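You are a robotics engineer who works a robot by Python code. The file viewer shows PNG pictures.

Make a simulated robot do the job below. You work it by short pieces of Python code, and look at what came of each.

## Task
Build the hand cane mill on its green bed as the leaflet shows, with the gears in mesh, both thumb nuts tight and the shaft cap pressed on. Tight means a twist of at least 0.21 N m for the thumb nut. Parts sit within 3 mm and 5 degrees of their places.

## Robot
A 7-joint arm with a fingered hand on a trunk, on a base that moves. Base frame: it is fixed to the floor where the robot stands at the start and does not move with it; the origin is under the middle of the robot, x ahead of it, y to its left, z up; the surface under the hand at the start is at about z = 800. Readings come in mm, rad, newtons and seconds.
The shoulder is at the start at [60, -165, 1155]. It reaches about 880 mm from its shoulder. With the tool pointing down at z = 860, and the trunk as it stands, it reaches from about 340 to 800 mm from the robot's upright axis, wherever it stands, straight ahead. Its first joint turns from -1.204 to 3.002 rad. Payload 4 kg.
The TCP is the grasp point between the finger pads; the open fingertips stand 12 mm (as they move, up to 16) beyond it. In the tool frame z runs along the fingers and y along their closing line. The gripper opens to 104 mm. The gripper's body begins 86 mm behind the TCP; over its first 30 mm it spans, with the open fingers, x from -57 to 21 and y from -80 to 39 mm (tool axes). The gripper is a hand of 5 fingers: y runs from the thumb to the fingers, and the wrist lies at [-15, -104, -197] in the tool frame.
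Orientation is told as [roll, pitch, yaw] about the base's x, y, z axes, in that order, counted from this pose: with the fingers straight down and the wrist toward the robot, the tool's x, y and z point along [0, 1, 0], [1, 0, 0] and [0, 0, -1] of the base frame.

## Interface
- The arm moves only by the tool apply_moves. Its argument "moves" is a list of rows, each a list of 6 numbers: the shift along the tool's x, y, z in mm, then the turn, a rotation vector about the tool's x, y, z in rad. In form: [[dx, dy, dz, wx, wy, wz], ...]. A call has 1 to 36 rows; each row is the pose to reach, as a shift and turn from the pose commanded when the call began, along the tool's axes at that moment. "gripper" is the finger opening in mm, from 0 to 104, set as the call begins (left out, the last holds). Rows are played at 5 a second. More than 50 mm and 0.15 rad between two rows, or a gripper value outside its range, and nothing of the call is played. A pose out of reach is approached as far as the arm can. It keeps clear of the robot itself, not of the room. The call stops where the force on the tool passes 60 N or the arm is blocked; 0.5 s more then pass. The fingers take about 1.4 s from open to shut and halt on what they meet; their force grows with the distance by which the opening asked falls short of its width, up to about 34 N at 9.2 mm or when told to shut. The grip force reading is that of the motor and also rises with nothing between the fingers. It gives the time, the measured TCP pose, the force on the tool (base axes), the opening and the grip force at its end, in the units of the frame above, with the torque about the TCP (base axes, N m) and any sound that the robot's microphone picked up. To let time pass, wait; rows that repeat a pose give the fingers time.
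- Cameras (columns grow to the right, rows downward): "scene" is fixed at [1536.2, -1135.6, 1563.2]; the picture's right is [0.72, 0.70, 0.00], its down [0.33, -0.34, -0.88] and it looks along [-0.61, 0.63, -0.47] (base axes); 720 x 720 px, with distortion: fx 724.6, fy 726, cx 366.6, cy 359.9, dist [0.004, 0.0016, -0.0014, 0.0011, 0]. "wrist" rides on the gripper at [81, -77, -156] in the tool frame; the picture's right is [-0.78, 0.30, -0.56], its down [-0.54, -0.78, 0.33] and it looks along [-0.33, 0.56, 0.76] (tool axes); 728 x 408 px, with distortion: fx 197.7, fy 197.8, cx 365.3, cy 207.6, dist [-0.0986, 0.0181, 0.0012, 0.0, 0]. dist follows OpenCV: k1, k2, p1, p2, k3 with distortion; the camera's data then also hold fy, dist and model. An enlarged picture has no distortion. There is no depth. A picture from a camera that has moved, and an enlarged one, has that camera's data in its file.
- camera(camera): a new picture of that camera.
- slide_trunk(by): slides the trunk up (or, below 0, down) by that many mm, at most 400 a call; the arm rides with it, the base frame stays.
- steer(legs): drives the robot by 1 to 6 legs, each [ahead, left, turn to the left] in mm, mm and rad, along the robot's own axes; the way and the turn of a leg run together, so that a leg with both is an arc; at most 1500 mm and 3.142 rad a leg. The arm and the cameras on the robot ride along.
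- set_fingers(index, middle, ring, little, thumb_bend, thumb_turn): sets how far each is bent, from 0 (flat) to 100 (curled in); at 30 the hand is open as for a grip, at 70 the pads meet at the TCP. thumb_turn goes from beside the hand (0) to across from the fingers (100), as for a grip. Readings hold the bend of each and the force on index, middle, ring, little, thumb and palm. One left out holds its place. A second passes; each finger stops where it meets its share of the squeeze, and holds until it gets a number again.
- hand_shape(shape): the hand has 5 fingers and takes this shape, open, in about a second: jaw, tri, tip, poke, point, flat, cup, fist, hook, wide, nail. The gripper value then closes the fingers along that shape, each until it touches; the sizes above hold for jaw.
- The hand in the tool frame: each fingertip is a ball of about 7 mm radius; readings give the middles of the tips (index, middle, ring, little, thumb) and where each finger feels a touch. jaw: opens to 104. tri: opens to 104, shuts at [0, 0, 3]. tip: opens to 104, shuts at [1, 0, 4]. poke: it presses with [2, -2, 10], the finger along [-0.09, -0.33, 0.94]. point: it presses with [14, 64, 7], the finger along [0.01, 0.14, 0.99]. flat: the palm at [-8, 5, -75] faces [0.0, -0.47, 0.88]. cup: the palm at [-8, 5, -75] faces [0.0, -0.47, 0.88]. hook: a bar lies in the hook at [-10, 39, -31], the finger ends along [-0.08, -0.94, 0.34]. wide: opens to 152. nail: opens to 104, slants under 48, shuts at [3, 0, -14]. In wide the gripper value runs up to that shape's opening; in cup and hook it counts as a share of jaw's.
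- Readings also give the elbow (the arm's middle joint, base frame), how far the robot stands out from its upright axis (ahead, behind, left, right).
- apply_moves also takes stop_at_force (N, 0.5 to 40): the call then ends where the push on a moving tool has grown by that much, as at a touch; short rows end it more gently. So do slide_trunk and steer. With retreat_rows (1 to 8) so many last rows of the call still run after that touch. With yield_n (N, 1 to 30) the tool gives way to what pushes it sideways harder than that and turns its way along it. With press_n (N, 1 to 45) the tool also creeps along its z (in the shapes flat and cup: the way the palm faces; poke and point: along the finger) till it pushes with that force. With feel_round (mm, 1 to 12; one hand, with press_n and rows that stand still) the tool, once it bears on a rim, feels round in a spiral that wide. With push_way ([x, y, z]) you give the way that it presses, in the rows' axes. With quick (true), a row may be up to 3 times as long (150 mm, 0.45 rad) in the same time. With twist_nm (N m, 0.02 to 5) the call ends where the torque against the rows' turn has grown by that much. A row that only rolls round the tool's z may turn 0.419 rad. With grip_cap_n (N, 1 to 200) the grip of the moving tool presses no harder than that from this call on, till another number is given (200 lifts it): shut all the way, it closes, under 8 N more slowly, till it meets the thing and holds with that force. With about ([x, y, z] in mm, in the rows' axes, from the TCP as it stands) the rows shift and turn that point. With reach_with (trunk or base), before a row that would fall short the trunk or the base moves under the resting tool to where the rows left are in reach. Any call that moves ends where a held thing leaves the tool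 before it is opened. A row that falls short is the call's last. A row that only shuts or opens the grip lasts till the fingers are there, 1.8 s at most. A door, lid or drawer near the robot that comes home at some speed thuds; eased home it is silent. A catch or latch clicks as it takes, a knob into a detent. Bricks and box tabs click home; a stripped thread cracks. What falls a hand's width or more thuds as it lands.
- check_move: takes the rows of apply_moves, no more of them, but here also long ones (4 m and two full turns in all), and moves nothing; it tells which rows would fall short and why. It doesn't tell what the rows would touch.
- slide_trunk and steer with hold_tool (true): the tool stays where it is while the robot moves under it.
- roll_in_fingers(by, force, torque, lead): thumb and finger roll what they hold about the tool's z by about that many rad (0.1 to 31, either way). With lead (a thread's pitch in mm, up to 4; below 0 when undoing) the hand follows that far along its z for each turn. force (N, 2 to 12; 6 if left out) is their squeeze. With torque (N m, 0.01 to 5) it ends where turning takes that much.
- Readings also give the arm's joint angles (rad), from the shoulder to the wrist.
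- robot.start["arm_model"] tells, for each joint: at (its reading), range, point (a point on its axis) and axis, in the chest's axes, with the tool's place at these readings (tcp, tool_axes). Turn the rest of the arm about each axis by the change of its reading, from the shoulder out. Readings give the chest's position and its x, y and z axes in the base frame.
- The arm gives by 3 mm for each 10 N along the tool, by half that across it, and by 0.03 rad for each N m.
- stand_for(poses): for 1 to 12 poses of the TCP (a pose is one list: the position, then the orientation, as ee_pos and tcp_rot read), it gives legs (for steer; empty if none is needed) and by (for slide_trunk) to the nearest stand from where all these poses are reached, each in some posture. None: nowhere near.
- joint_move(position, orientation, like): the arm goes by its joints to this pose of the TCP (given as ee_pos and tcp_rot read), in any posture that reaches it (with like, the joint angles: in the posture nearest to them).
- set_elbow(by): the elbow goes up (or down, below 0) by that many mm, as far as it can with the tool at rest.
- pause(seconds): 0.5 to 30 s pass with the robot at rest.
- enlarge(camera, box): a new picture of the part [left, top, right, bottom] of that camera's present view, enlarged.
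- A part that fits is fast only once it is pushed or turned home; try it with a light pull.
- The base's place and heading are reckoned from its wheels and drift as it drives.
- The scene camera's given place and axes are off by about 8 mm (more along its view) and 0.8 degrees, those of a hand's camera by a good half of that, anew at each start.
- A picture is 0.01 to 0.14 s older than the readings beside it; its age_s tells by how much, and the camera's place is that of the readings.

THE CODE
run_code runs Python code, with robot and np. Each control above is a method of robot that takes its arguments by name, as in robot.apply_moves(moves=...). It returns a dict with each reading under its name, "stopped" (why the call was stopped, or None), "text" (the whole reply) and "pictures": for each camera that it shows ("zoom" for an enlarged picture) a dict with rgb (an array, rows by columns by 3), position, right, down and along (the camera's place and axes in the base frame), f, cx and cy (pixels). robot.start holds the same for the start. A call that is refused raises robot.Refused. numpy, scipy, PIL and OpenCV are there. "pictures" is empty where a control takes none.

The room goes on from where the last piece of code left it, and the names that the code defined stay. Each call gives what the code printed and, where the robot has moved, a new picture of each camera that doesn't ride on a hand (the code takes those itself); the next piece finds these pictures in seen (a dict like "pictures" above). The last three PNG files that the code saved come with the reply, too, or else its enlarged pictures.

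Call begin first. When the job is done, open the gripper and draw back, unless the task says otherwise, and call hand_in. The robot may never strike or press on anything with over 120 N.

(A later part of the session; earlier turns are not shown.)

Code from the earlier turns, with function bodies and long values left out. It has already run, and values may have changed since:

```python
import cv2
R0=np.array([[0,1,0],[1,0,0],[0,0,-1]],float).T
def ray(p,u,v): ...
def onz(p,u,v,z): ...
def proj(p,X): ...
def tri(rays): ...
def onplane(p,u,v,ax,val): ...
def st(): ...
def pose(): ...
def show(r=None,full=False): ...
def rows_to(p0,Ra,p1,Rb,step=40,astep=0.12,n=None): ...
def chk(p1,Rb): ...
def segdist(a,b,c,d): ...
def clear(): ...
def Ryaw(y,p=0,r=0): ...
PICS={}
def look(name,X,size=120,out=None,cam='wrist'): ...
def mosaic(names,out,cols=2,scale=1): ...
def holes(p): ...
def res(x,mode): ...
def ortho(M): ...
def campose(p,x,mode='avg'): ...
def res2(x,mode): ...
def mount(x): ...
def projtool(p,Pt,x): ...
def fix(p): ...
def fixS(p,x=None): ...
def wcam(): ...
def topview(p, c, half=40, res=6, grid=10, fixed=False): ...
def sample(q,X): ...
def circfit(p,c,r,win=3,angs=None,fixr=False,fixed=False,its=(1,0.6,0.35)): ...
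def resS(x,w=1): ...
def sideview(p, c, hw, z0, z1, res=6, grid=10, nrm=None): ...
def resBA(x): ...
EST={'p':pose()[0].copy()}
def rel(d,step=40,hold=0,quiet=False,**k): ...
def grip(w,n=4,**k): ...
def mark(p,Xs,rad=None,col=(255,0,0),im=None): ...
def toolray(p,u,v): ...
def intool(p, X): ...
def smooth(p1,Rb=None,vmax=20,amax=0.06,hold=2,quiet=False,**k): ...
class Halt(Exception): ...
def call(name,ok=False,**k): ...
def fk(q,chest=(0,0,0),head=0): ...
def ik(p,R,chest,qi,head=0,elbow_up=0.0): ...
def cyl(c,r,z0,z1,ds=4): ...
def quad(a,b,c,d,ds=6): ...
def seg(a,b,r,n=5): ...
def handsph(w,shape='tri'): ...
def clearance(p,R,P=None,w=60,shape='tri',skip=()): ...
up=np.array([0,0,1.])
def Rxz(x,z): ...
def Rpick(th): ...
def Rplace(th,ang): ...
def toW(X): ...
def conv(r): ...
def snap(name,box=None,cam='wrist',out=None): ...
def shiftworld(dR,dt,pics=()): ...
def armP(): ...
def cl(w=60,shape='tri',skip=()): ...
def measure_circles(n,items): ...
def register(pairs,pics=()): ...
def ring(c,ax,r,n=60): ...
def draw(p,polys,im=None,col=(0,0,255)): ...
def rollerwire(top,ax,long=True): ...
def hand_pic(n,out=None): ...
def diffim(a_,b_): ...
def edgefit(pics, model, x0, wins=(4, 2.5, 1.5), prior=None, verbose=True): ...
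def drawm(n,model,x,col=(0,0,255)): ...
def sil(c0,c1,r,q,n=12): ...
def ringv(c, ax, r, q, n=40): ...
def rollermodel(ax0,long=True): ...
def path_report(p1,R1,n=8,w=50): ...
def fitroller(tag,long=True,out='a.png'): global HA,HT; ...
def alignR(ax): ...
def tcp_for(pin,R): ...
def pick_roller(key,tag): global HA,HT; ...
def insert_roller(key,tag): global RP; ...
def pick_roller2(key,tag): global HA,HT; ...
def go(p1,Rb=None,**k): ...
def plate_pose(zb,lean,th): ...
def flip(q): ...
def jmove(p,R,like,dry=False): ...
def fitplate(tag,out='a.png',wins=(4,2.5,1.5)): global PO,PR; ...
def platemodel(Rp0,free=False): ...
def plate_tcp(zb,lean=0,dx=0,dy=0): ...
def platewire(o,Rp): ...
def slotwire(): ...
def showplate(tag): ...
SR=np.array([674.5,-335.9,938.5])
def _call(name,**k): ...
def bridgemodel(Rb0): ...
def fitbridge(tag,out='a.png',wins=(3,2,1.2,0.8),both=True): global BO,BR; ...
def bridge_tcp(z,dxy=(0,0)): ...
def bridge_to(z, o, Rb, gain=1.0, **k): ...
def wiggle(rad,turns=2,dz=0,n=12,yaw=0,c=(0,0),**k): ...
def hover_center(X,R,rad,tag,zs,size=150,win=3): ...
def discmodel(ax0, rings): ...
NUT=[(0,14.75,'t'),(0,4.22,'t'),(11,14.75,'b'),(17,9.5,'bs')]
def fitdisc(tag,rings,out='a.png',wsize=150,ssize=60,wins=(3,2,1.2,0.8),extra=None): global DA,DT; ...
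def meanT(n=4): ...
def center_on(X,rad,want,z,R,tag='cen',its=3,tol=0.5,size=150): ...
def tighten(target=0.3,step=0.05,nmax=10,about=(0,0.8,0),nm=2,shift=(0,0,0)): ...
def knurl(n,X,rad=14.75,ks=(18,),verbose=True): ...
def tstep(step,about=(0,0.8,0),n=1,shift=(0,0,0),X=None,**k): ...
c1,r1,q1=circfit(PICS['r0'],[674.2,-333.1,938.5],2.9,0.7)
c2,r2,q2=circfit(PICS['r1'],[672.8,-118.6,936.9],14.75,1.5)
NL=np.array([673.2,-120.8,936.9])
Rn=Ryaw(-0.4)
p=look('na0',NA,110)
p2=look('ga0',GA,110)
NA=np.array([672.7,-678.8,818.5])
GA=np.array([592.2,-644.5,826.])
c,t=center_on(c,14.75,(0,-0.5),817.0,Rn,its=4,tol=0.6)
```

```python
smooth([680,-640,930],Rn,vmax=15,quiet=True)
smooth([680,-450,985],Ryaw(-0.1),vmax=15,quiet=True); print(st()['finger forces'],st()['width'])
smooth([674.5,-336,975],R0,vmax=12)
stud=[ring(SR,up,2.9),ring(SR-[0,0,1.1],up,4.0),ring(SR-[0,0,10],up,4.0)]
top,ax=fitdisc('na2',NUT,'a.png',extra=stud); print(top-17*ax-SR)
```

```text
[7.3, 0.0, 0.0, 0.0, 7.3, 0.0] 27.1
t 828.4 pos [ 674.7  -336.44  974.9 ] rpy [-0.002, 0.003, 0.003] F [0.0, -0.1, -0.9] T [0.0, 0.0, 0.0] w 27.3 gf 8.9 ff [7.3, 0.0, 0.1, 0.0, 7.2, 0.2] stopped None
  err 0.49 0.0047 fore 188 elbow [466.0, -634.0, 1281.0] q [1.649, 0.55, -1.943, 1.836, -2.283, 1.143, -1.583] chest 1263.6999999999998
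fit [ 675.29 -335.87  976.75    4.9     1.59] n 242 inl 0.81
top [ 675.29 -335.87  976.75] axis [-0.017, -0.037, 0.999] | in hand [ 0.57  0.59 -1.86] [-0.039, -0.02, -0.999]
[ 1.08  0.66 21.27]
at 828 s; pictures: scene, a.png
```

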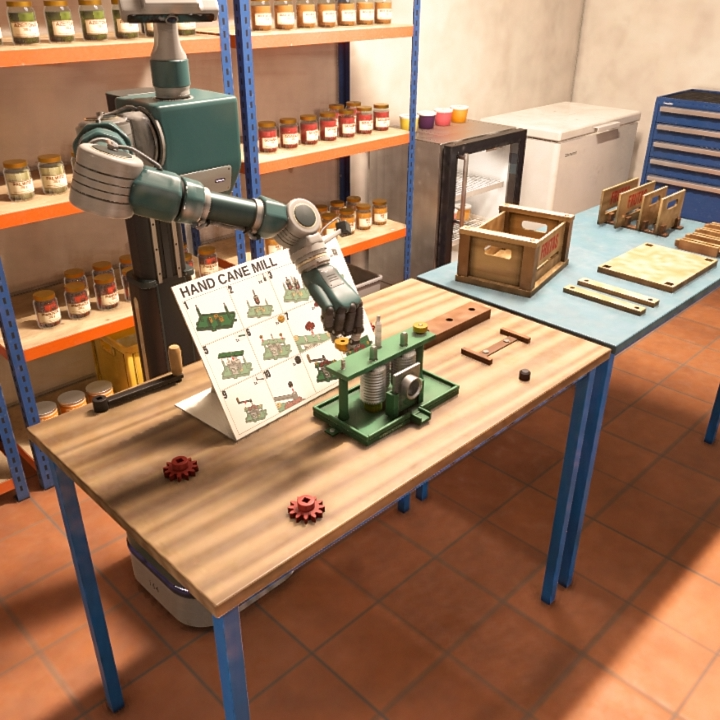

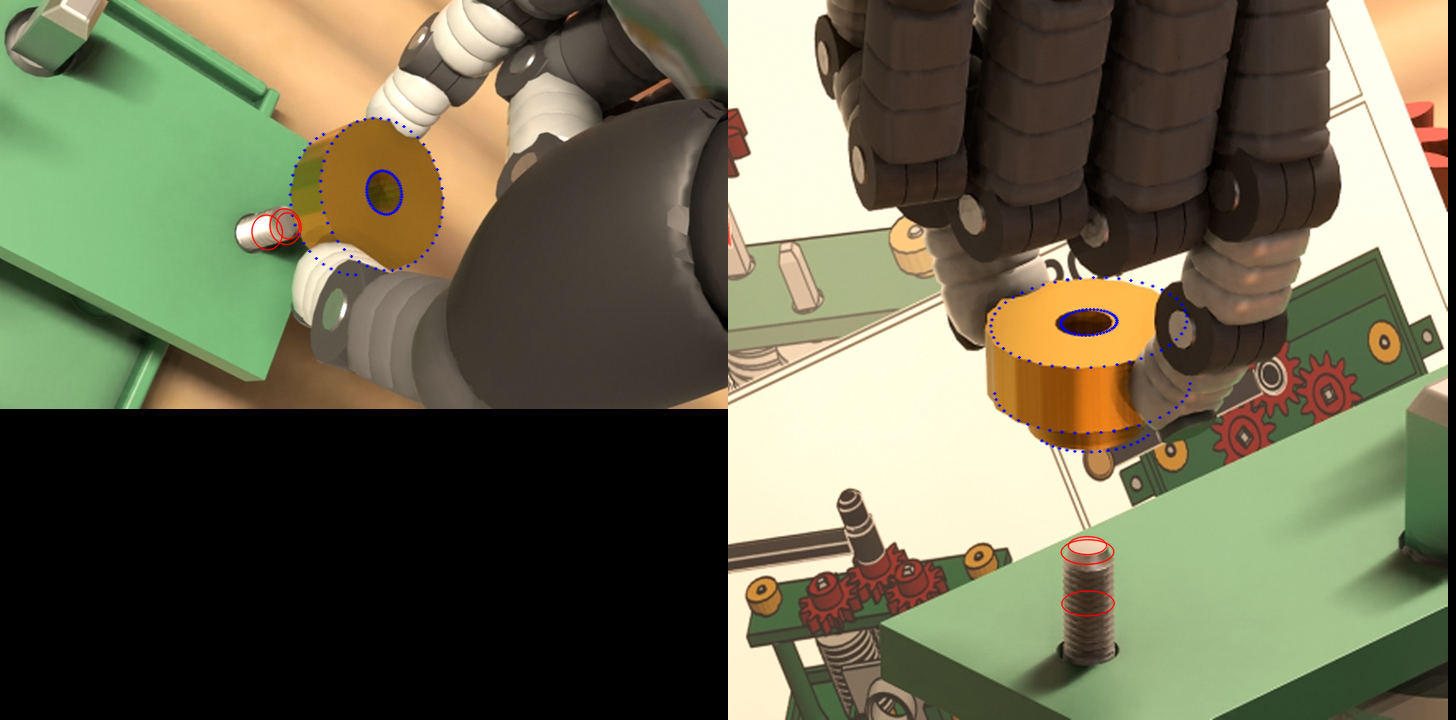

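```python
go(EST['p']+np.array([-0.6,-0.3,-18]),R0,step=3,stop_at_force=2)
top,ax=fitdisc('na3',NUT,'a.png',extra=stud); print(top-17*ax-SR)
```

```text
t 830.4 pos [ 672.6  -336.96  956.7 ] rpy [-0.002, 0.001, 0.003] F [-0.3, -0.3, -1.5] T [0.01, 0.0, -0.02] w 27.3 gf 9.1 ff [7.5, 0.0, 0.0, 0.0, 7.4, 0.0] stopped None
  err 1.49 0.0037 fore 174 elbow [465.0, -632.0, 1270.0] q [1.616, 0.545, -1.955, 1.826, -2.325, 1.129, -1.56] chest 1263.6999999999998
fit [ 673.26 -337.45  958.53   -1.25   -1.69] n 245 inl 0.92
top [ 673.26 -337.45  958.53] axis [-0.007, -0.02, 1.0] | in hand [-0.49  0.66 -1.83] [-0.022, -0.008, -1.0]
[-1.12 -1.21  3.03]
at 830 s; pictures: scene, a.png
```

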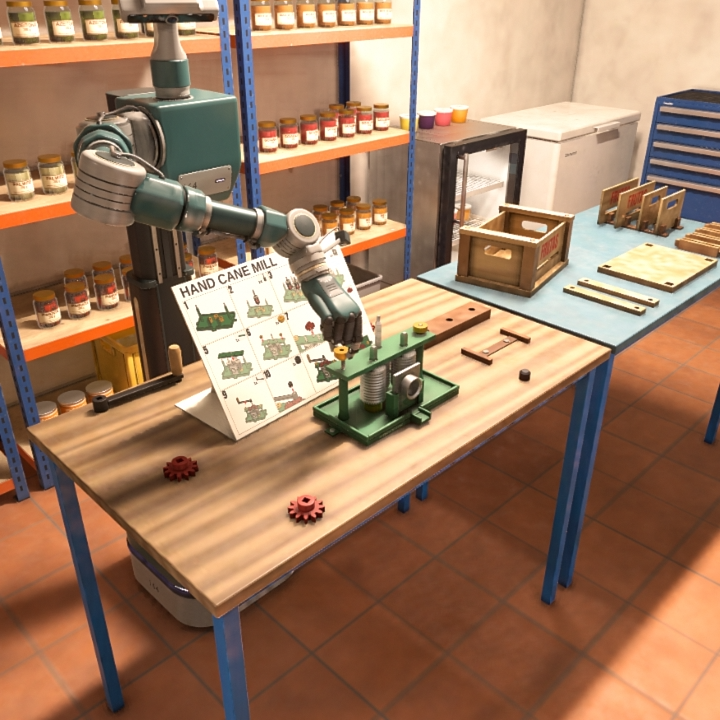

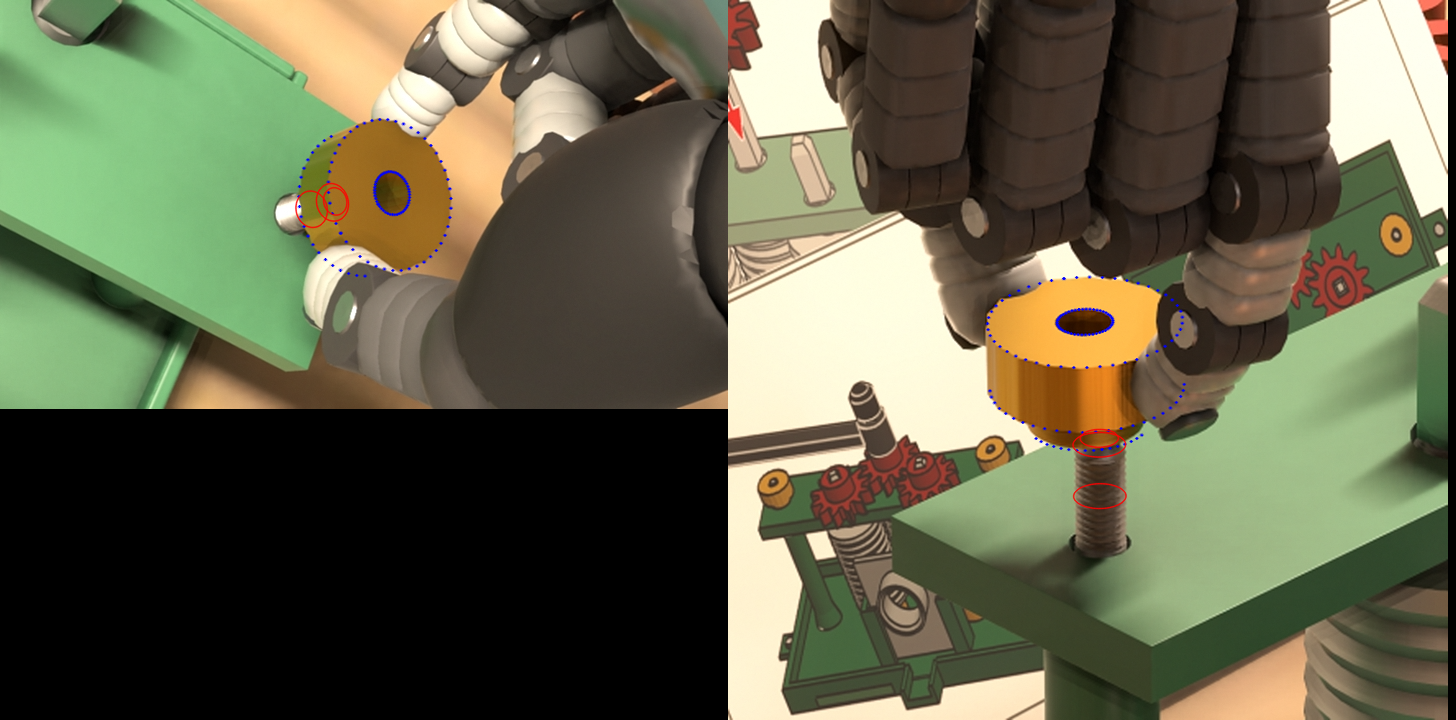

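```python
rel([1.1,1.2,-1],step=1,hold=2,stop_at_force=2)
top,ax=fitdisc('na4',NUT,'a.png',extra=stud); print(top-17*ax-SR)
```

```text
t 831.5 pos [ 674.89 -334.54  955.4 ] rpy [-0.002, 0.001, 0.003] F [-0.6, -0.2, -0.9] T [0.01, 0.0, -0.04] w 27.3 gf 9.4 ff [7.4, 0.1, 0.0, 0.0, 7.4, 0.1] stopped None
fit [ 674.68 -335.88  957.44    0.03   -0.09] n 245 inl 0.93
top [ 674.68 -335.88  957.44] axis [-0.007, -0.019, 1.0] | in hand [-1.35 -0.21 -2.04] [-0.021, -0.008, -1.0]
[0.3  0.34 1.94]
at 832 s; pictures: scene, a.png
```

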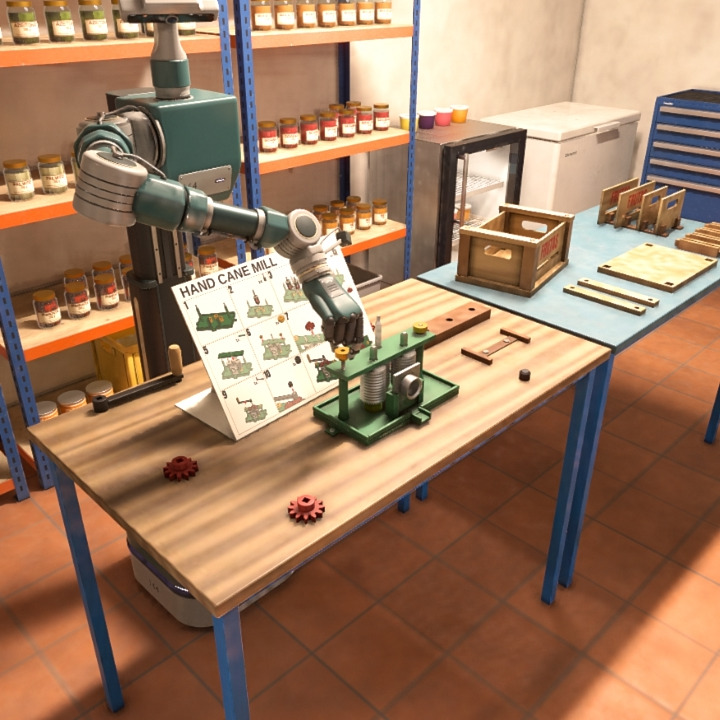

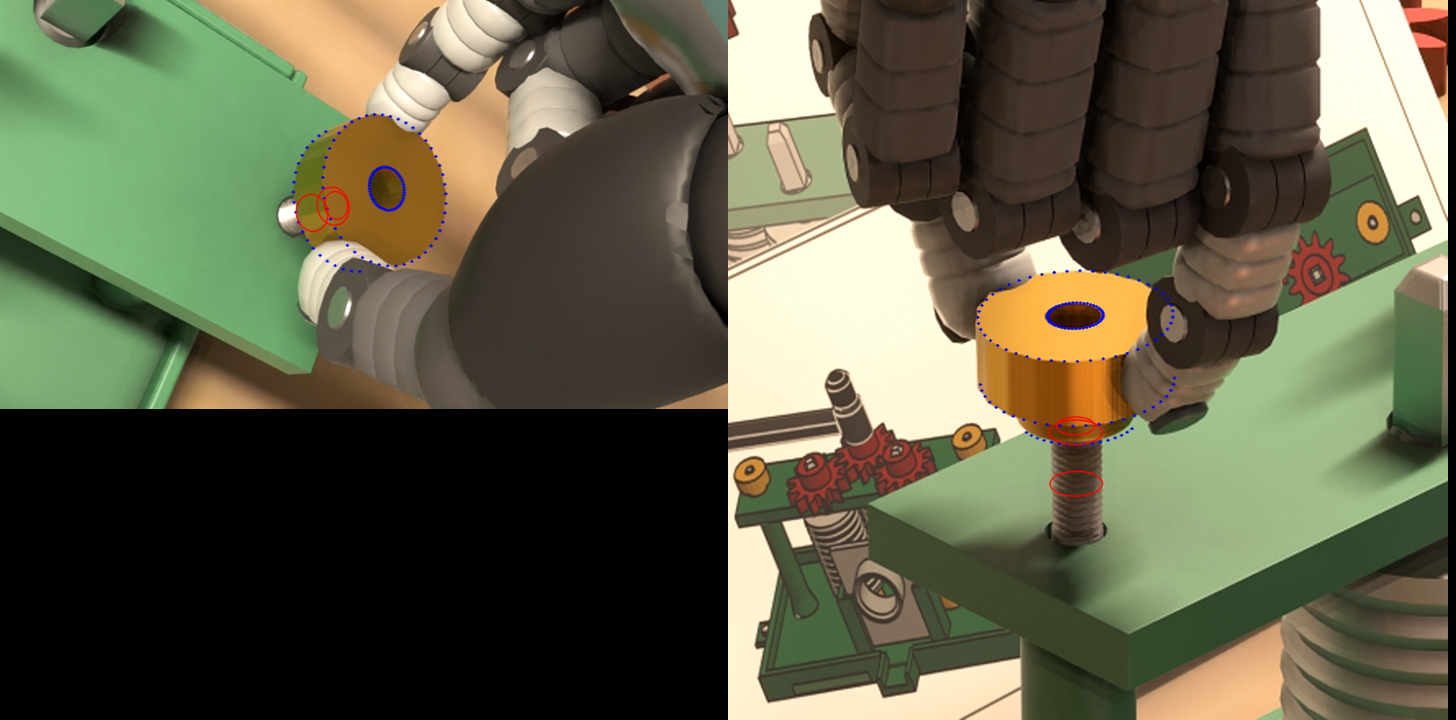

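```python
Fb=meanT(1)[1]; print(Fb)
for i in range(4):
    r=rel([0,0,-4.5],step=0.6,stop_at_force=2.2,quiet=True)
    T,F=meanT(1); F=F-Fb; print(pose()[0],F.round(2),r['stopped'])
    if r['stopped']: break
    if np.linalg.norm(F[:2])>0.7: rel(np.r_[np.clip(F[:2]*0.5,-1,1),0],hold=1,quiet=True)
top,ax=fitdisc('na5',NUT,'a.png',extra=stud); print(top-17*ax-SR)
```

```text
[ 0.13 -0.01 -0.71]
[ 674.89 -335.44  951.8 ] [-0.1   0.26  0.25] None
[ 674.49 -334.75  946.7 ] [-0.48  0.01  0.36] None
[ 675.39 -335.44  942.5 ] [-0.35  0.41 -0.47] None
t 841.8 pos [ 674.59 -335.05  940.3 ] rpy [-0.002, 0.001, 0.003] F [0.1, 0.5, -1.3] T [-0.02, -0.02, 0.02] w 27.1 gf 9.0 ff [6.8, 0.0, 0.0, 0.0, 7.5, 0.0] stopped stopped in row 8: the force on the tool changed by as much as was asked; the commanded pose now lies on the row's line, as far along as the tool got
[ 674.59 -335.05  940.4 ] [-1.14  0.27  0.06] stopped in row 8: the force on the tool changed by as much as was asked; the commanded pose now lies on the row's line, as far along as the tool got
fit [ 675.08 -335.59  941.24    0.52   -1.35] n 247 inl 0.84
top [ 675.08 -335.59  941.24] axis [-0.012, -0.006, 1.0] | in hand [-0.54  0.49 -0.84] [-0.007, -0.013, -1.0]
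[  0.79   0.41 -14.26]
at 842 s; pictures: scene, a.png
```

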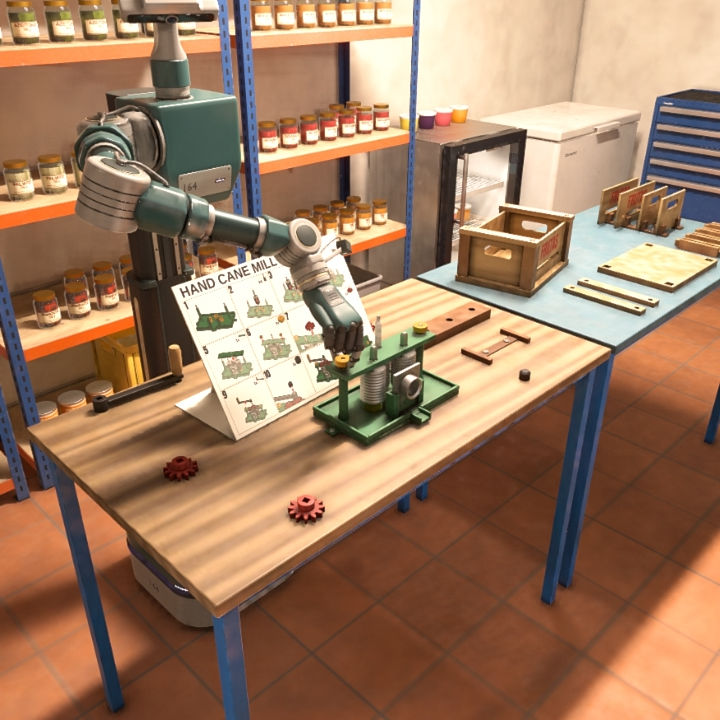

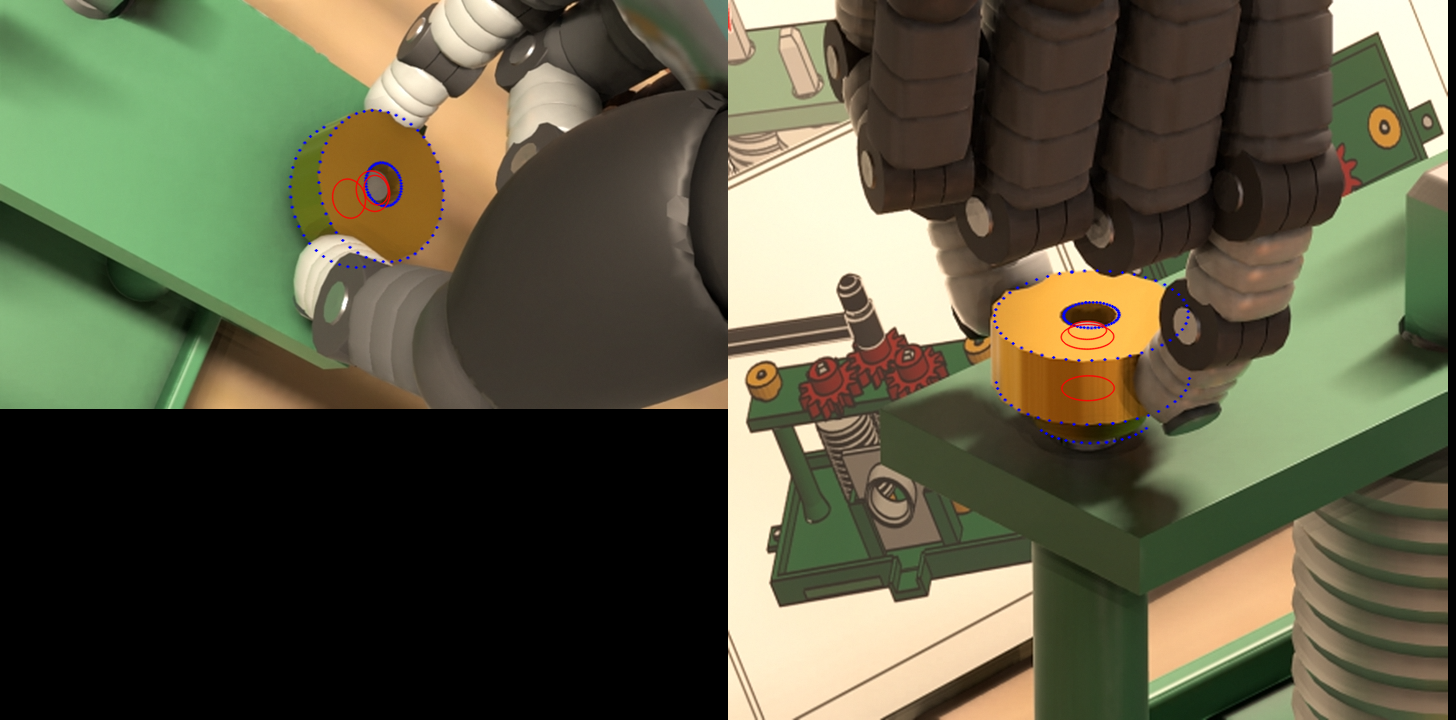

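```python
r=rel([-0.3,0,-1.0],step=0.5,stop_at_force=2.5); print(meanT(1))
r=call('roll_in_fingers',by=6.0,force=6,lead=1.25,ok=True); print(r['text'][-120:]); show()
top,ax=fitdisc('na6',NUT,'a.png',extra=stud); print(top-17*ax-SR)
```

```text
t 843.7 pos [ 674.59 -334.85  940.3 ] rpy [-0.002, 0.001, 0.003] F [-0.8, -0.8, -0.5] T [-0.02, -0.03, 0.02] w 27.2 gf 8.9 ff [6.8, 0.1, 0.0, 0.1, 7.8, 0.0] stopped stopped in row 3: the force on the tool changed by as much as was asked; the commanded pose now lies on the row's line, as far along as the tool got
(array([-0.02, -0.01, -0.01]), array([-0.78, -0.29,  0.13]))
est axes: [[0.9999, 0.0157, -0.0029], [-0.0156, 0.9999, 0.002], [0.0029, -0.0019, 1.0]]
fingers rolled: 6.021
strokes: 9
t 862.8 pos [ 674.9  -336.24  937.6 ] rpy [0.002, -0.004, -0.003] F [0.1, 0.1, 0.4] T [-0.01, 0.03, 0.0] w 33.4 gf 0.1 ff [0.1, 0.1, 0.0, 0.1, 0.0, 0.0] stopped None
fit [ 674.45 -336.27  939.76   -3.9    -2.14] n 254 inl 0.86
top [ 674.45 -336.27  939.76] axis [0.022, 0.012, 1.0] | in hand [-0.03 -0.44 -2.16] [0.014, 0.026, -1.0]
[ -0.42  -0.58 -15.73]
at 863 s; pictures: scene, a.png
```

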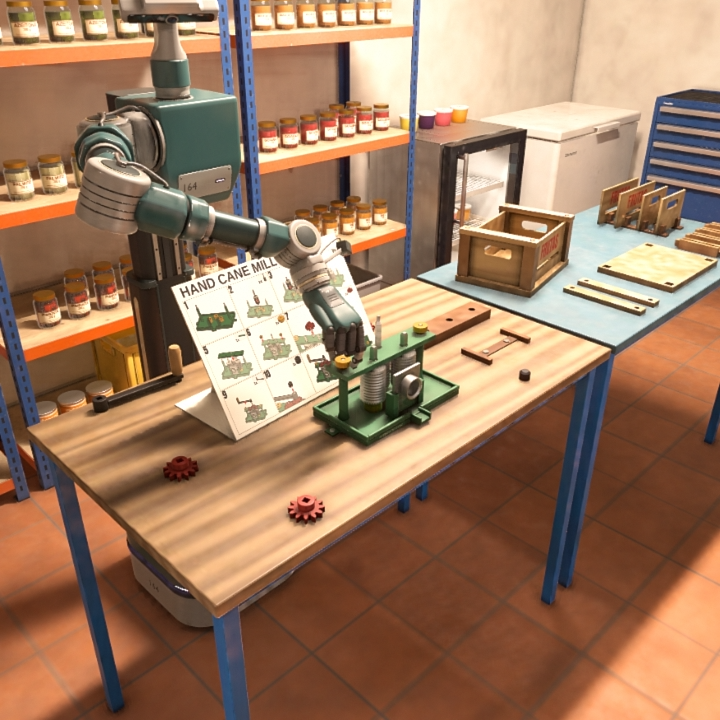

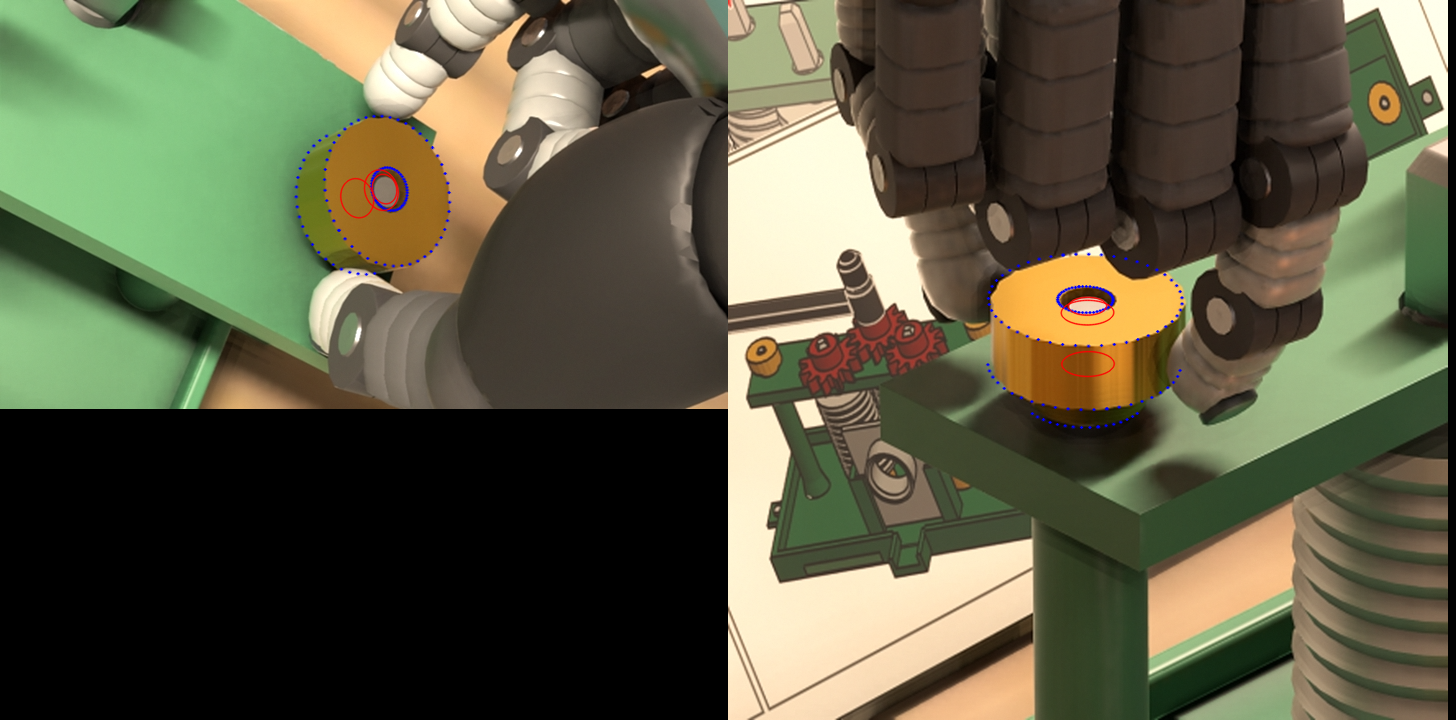

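```python
r=call('roll_in_fingers',by=16.0,force=7,lead=1.25,torque=0.06,ok=True); print(r['text'][-220:]); show()
NR=np.array([674.5,-335.9,937.0])
pp,RR=pose(); DT=RR.T@(NR-pp); DA=RR.T@up
top,ax=fitdisc('na7',NUT,'a.png',extra=stud); print(top-17*ax-SR)
```

```text
est position: [98.3, -313.5, 1263.7]
chest axes: [[0.9999, 0.0157, -0.0029], [-0.0157, 0.9999, 0.002], [0.003, -0.0019, 1.0]]
fingers rolled: 9.111
strokes: 12
stopped: the twist at the wrist rose to the torque asked for
t 889.4 pos [ 675.49 -334.34  935.3 ] rpy [0.002, -0.004, -0.003] F [-0.2, 0.2, -0.5] T [-0.03, 0.01, 0.0] w 34.2 gf 0.0 ff [0.0, 0.0, 0.1, 0.1, 0.0, 0.0] stopped the twist at the wrist rose to the torque asked for
fit [ 674.2  -335.07  937.07   -0.68    1.51] n 240 inl 0.87
top [ 674.2  -335.07  937.07] axis [0.007, -0.015, 1.0] | in hand [-0.73 -1.28 -1.77] [-0.013, 0.011, -1.0]
[ -0.42   1.09 -18.43]
at 889 s; pictures: scene, a.png
```

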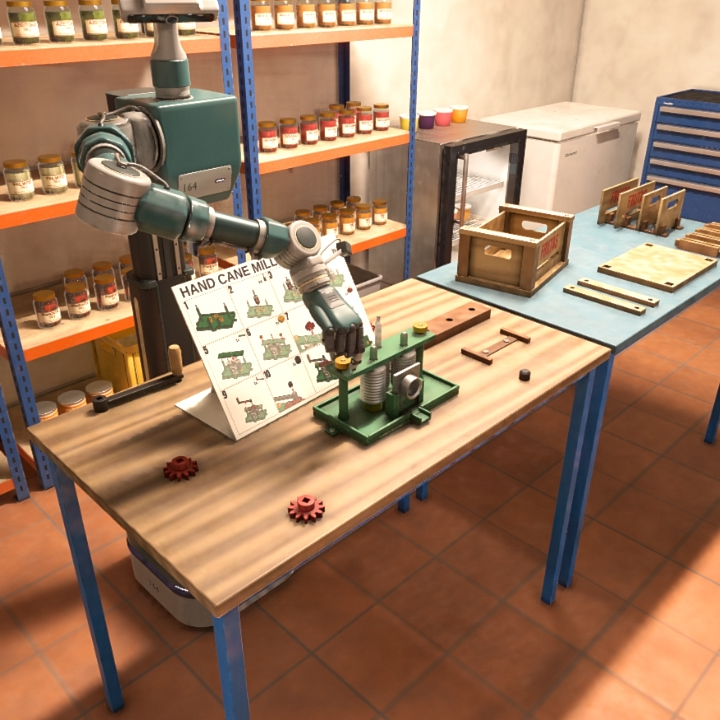

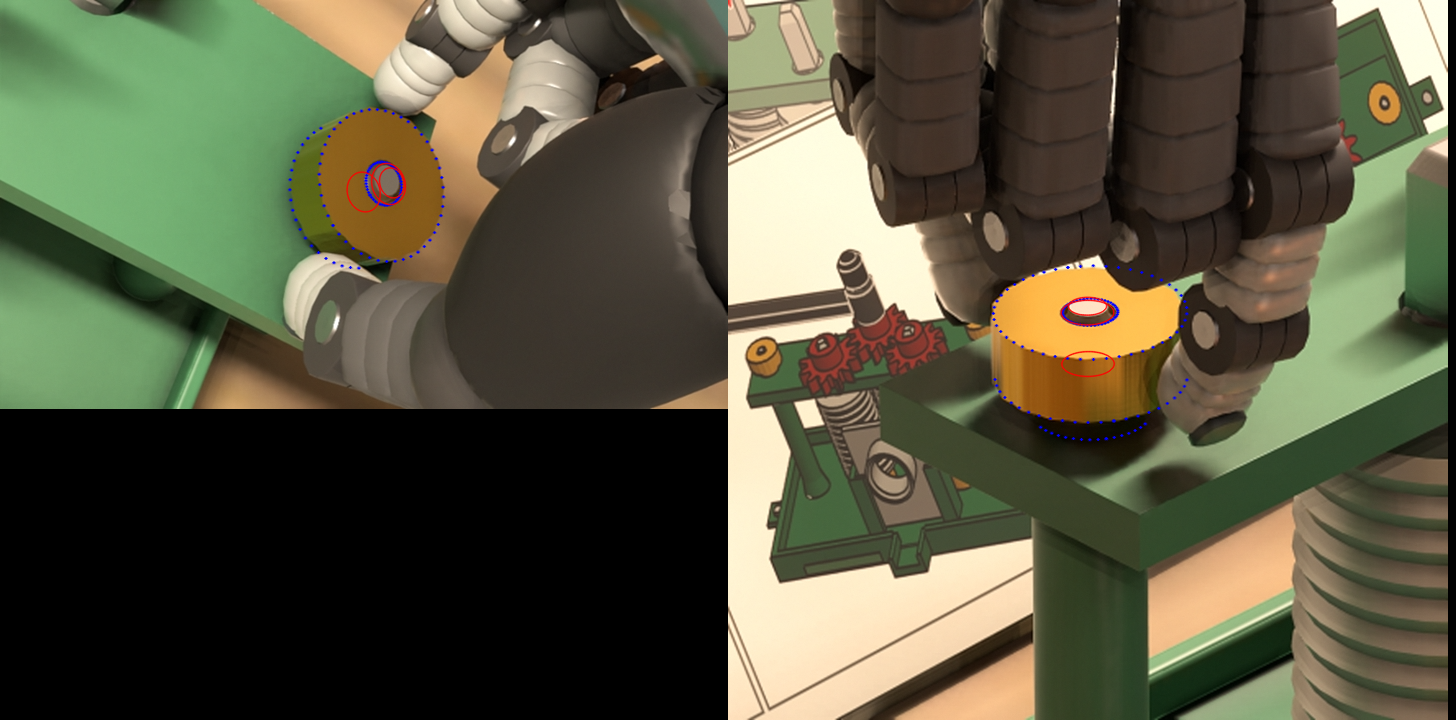

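```python
grip(46,3,grip_cap_n=200); EST['p']=pose()[0].copy()
rel([0,0,35],step=8,stop_at_force=4,quiet=True)
call('hand_shape',shape='tri'); grip(52,3)
Rt=Ryaw(0.1)
c,t=hover_center(NR,Rt,14.75,'nrh',[962])
go([c[0],c[1],945],Rt,step=5,stop_at_force=3,quiet=True)
c,t=center_on(NR,14.75,(0.5,0.8),935.3,Rt,its=4,tol=0.6)
knurl('cen',NR)
def twist(X,cap=26,nm=0.3,n=24,about=(0.5,0.8,0)):
    grip(0,10,grip_cap_n=cap)
    Ta,Fa=meanT(1); print(Ta,Fa)
    r=call('apply_moves',moves=[[0,0,0,0,0,0.03*(i+1)] for i in range(n)],about=list(about),twist_nm=nm-min(max(Ta[2],0),0.1)); show()
    T,F=meanT(2); print(T,F, st()['fingertips'])
    look('tk',X,90,out='a.png'); knurl('tk',X)
twist(NR)
```

```text
t 890.5 pos [ 675.39 -334.24  935.3 ] rpy [0.002, -0.004, -0.003] F [0.3, 0.4, -0.8] T [-0.01, 0.02, -0.04] w 45.3 gf 0.0 ff [0.0, 0.1, 0.0, 0.1, 0.0, 0.1] stopped None
  tips [[0.4, 30.5, 3.9], [-8.5, -4.0, -47.5], [-25.3, -6.9, -55.8], [-35.2, -8.1, -62.1], [0.5, -30.7, 2.5]]
t 895.1 pos [ 675.79 -334.74  970.3 ] rpy [0.002, -0.004, -0.003] F [-0.1, 0.1, -1.0] T [0.01, -0.01, 0.02] w 51.4 gf 0.1 ff [0.0, 0.1, 0.1, 0.1, 0.0, 0.0] stopped None
  tips [[9.3, 32.8, 4.2], [-8.8, 33.0, 3.9], [-25.3, -6.9, -55.8], [-37.5, -8.1, -62.4], [0.0, -33.9, 3.5]]
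[ 674.11 -335.65  937.  ] 14.61 0.96 tool [ 1.53  1.32 24.63]
[ 675.24 -335.55  937.  ] 14.7 0.95 tool [0.94 1.77 8.33] d [  0.93   0.53 -10.3 ]
[ 675.42 -335.21  937.  ] 14.8 0.95 tool [-1.08  0.87 -0.98] d [ 0.23 -1.56 -0.6 ]
[ 675.16 -335.4   937.  ] 14.66 0.94 tool [ 0.47  0.76 -1.66] d [-0.04 -0.03  0.2 ]
cen [ 675.2 -335.4  937. ] 14.66 1.0 [(18, np.float64(0.162), np.float64(-0.104))]
t 903.5 pos [ 675.19 -335.34  934.8 ] rpy [0.001, 0.002, 0.094] F [-0.1, -0.6, 0.4] T [0.0, -0.04, 0.03] w 21.1 gf 17.8 ff [9.7, 8.0, 0.0, 0.0, 16.9, 0.1] stopped None
  tips [[8.8, 17.0, 3.9], [-8.7, 18.2, 2.1], [-25.4, -4.7, -64.5], [-36.9, -6.3, -69.8], [0.2, -18.1, 1.8]]
[-0.03  0.   -0.03] [ 0.07  0.15 -0.08]
t 910.5 pos [ 675.69 -334.94  934.7 ] rpy [0.002, 0.004, -0.611] F [-1.7, 0.2, 2.0] T [0.0, -0.01, 0.23] w 18.5 gf 26.1 ff [17.0, 10.5, 0.0, 0.1, 25.5, 0.1] stopped None
[ 0.01 -0.01  0.21] [-1.4  1.4  1.7] [[9.1, 16.3, 4.0], [-8.4, 17.0, 2.9], [-26.4, -3.8, -65.8], [-36.7, -5.1, -72.0], [0.9, -18.1, 3.4]]
tk [ 676.1 -335.1  937. ] 14.65 0.95 [(18, np.float64(0.125), np.float64(-0.03))]
at 912 s; pictures: scene, a.png
```

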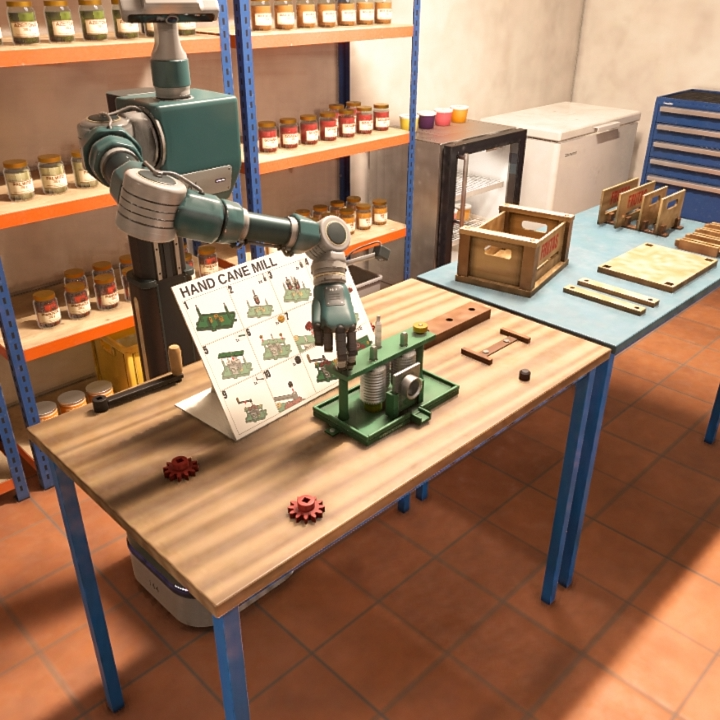

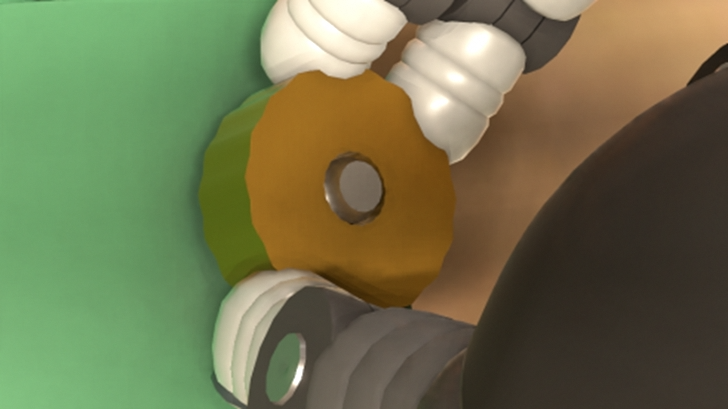

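```python
print(clearance(pose()[0],Ryaw(-1.05),None,25,'tri',skip=('bridge','postR')))
r=call('apply_moves',moves=[[0,0,0,0,0,0.03*(i+1)] for i in range(13)],about=[0.5,0.8,0],twist_nm=0.12); show()
T,F=meanT(2); print(T,F, st()['fingertips'])
look('tk',NR,90,out='a.png'); knurl('tk',NR);
```

```text
{'R': (27, 'hand'), 'rear': (40, 'hand'), 'plate': (83, 'hand')}
t 916.1 pos [ 675.39 -335.54  935.1 ] rpy [0.0, 0.004, -1.004] F [1.6, 1.4, 1.4] T [0.0, -0.1, 0.35] w 18.5 gf 26.4 ff [19.4, 11.5, 0.1, 0.0, 25.8, 0.0] stopped None
[ 0.01 -0.04  0.34] [2.62 1.31 0.98] [[9.1, 16.3, 4.0], [-8.4, 17.0, 2.9], [-26.4, -3.8, -65.8], [-36.7, -5.1, -72.0], [1.6, -18.8, 2.4]]
tk [ 675.6 -336.1  937. ] 14.66 0.97 [(18, np.float64(0.083), np.float64(-0.035))]
at 917 s; pictures: scene, a.png
```

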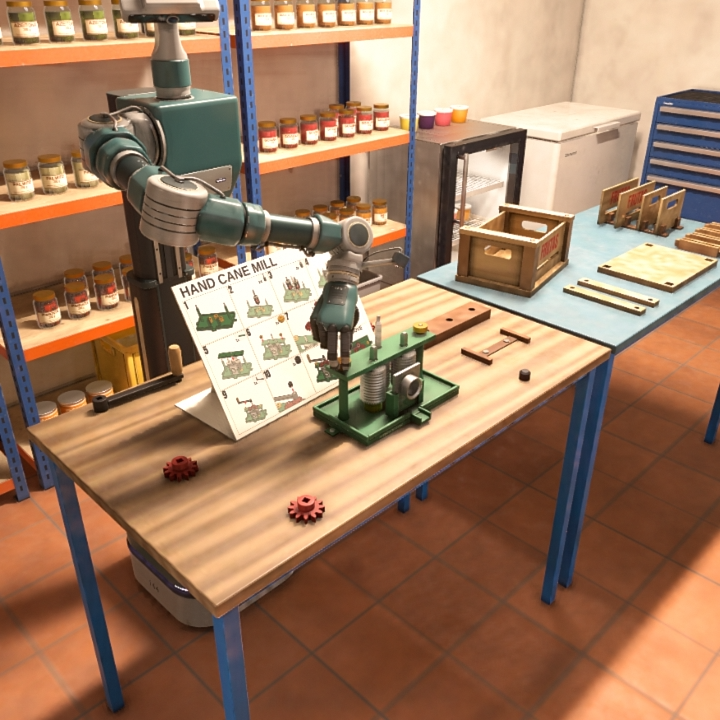

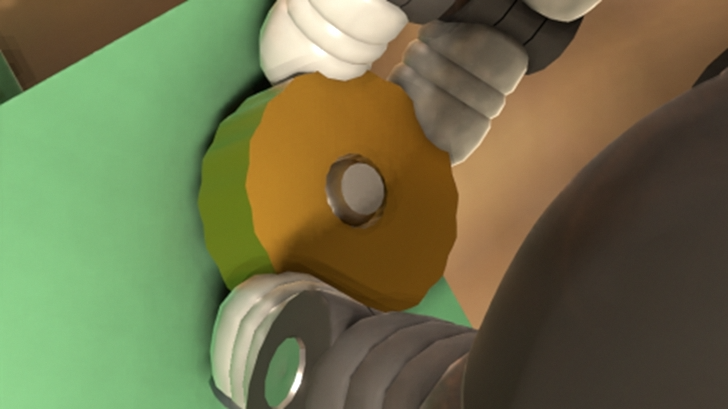

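```python
grip(50,6,grip_cap_n=200); EST['p']=pose()[0].copy()
look('tk2',NR,90); NRPH=knurl('tk2',NR)[0][2]
rel([0,0,40],step=8,stop_at_force=4,quiet=True)
go([680,-330,1025],Ryaw(-0.7),step=15,quiet=True)
smooth([720,-290,1025],R0,vmax=15)
SH={'rear':np.array([658.85,-228.46,976.]),'L':np.array([688.3,-185.9,949.]),'R':np.array([688.8,-270.7,949.])}
ims=[]
for k,X in SH.items():
    p=look('sh'+k,X-[0,0,10],60); ims.append(p['rgb'])
p=snap('w1'); ims.append(p['rgb'])
mosaic(ims,'a.png')
snap('lf',[225,300,385,460],'scene','b.png');
```

```text
t 919.5 pos [ 675.29 -334.34  936.2 ] rpy [-0.002, 0.005, -1.015] F [-0.1, 0.1, -0.3] T [-0.03, 0.01, -0.03] w 51.1 gf 0.1 ff [0.1, 0.0, 0.0, 0.1, 0.0, 0.0] stopped None
  tips [[8.9, 32.6, 3.8], [-9.0, 31.9, 4.4], [-25.7, -7.1, -55.3], [-36.9, -7.8, -62.2], [0.1, -33.6, 2.8]]
tk2 [ 675.3 -335.7  937. ] 14.79 1.0 [(18, np.float64(0.158), np.float64(0.007))]
t 927.0 pos [ 718.81 -288.38 1024.7 ] rpy [-0.003, -0.002, 0.002] F [0.1, -0.3, 0.0] T [-0.01, 0.03, 0.03] w 51.1 gf 0.1 ff [0.0, 0.0, 0.0, 0.1, 0.1, 0.0] stopped None
  err 2.03 0.0041 fore 228 elbow [486.0, -591.0, 1282.0] q [1.639, 0.415, -1.78, 1.63, -2.175, 1.218, -1.737] chest 1263.8999999999999
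at 927 s; pictures: scene, a.png, b.png
```

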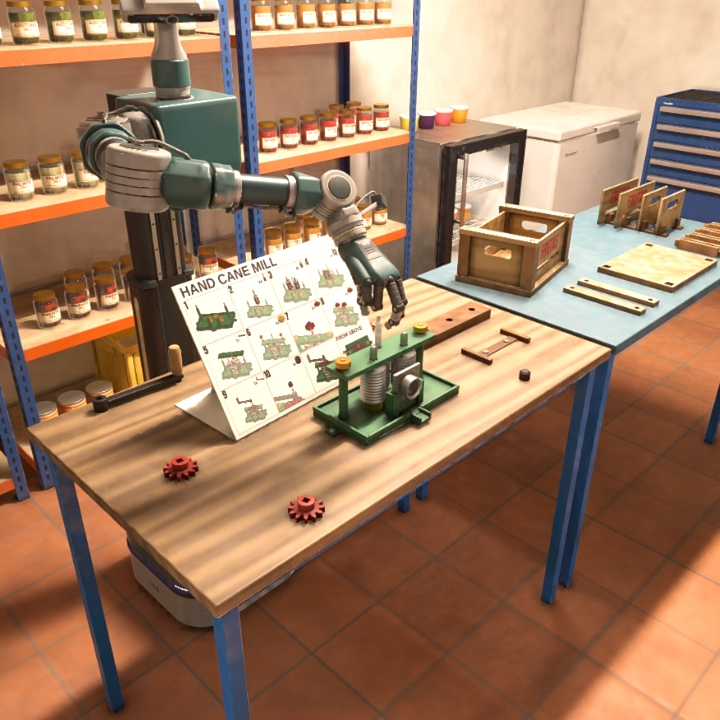

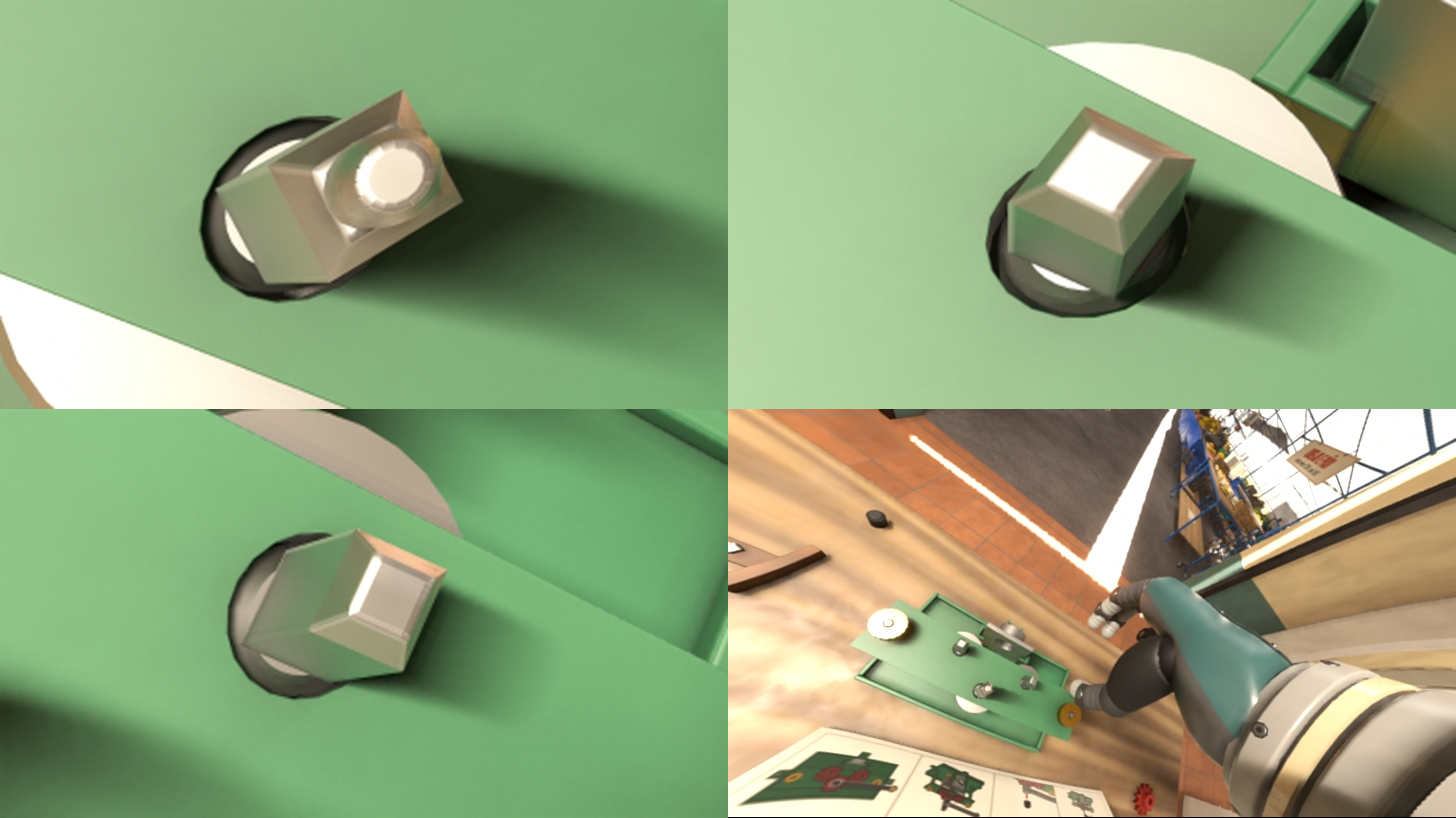

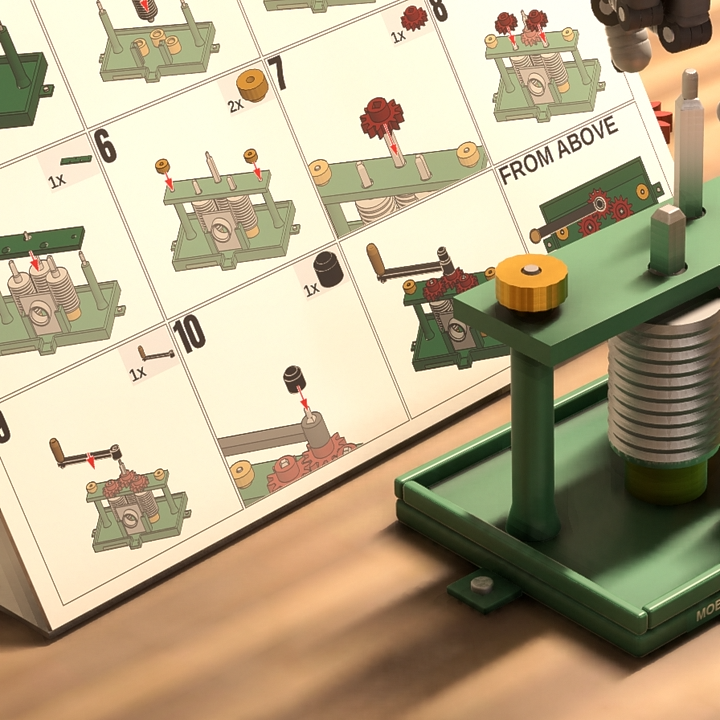

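```python
ims=[]
for k,X in SH.items():
    ims.append(topview(PICS['sh'+k],X-[0,0,4.5],12,16,2))
ims.append(topview(PICS['ga0'],[592.2,-644.5,814],36,5.33,10)); ims.append(topview(PICS['ga0'],[592.2,-644.5,826],18,10.66,5))
look('gbs',[824.5,-558.2,815],70,cam='scene'); ims.append(cv2.resize(PICS['gbs']['rgb'],(384,384)))
mosaic(ims,'a.png',cols=3)
look('shs',[675,-228,955],90,cam='scene',out='b.png');
```

```text
at 927 s; pictures: a.png, b.png
```

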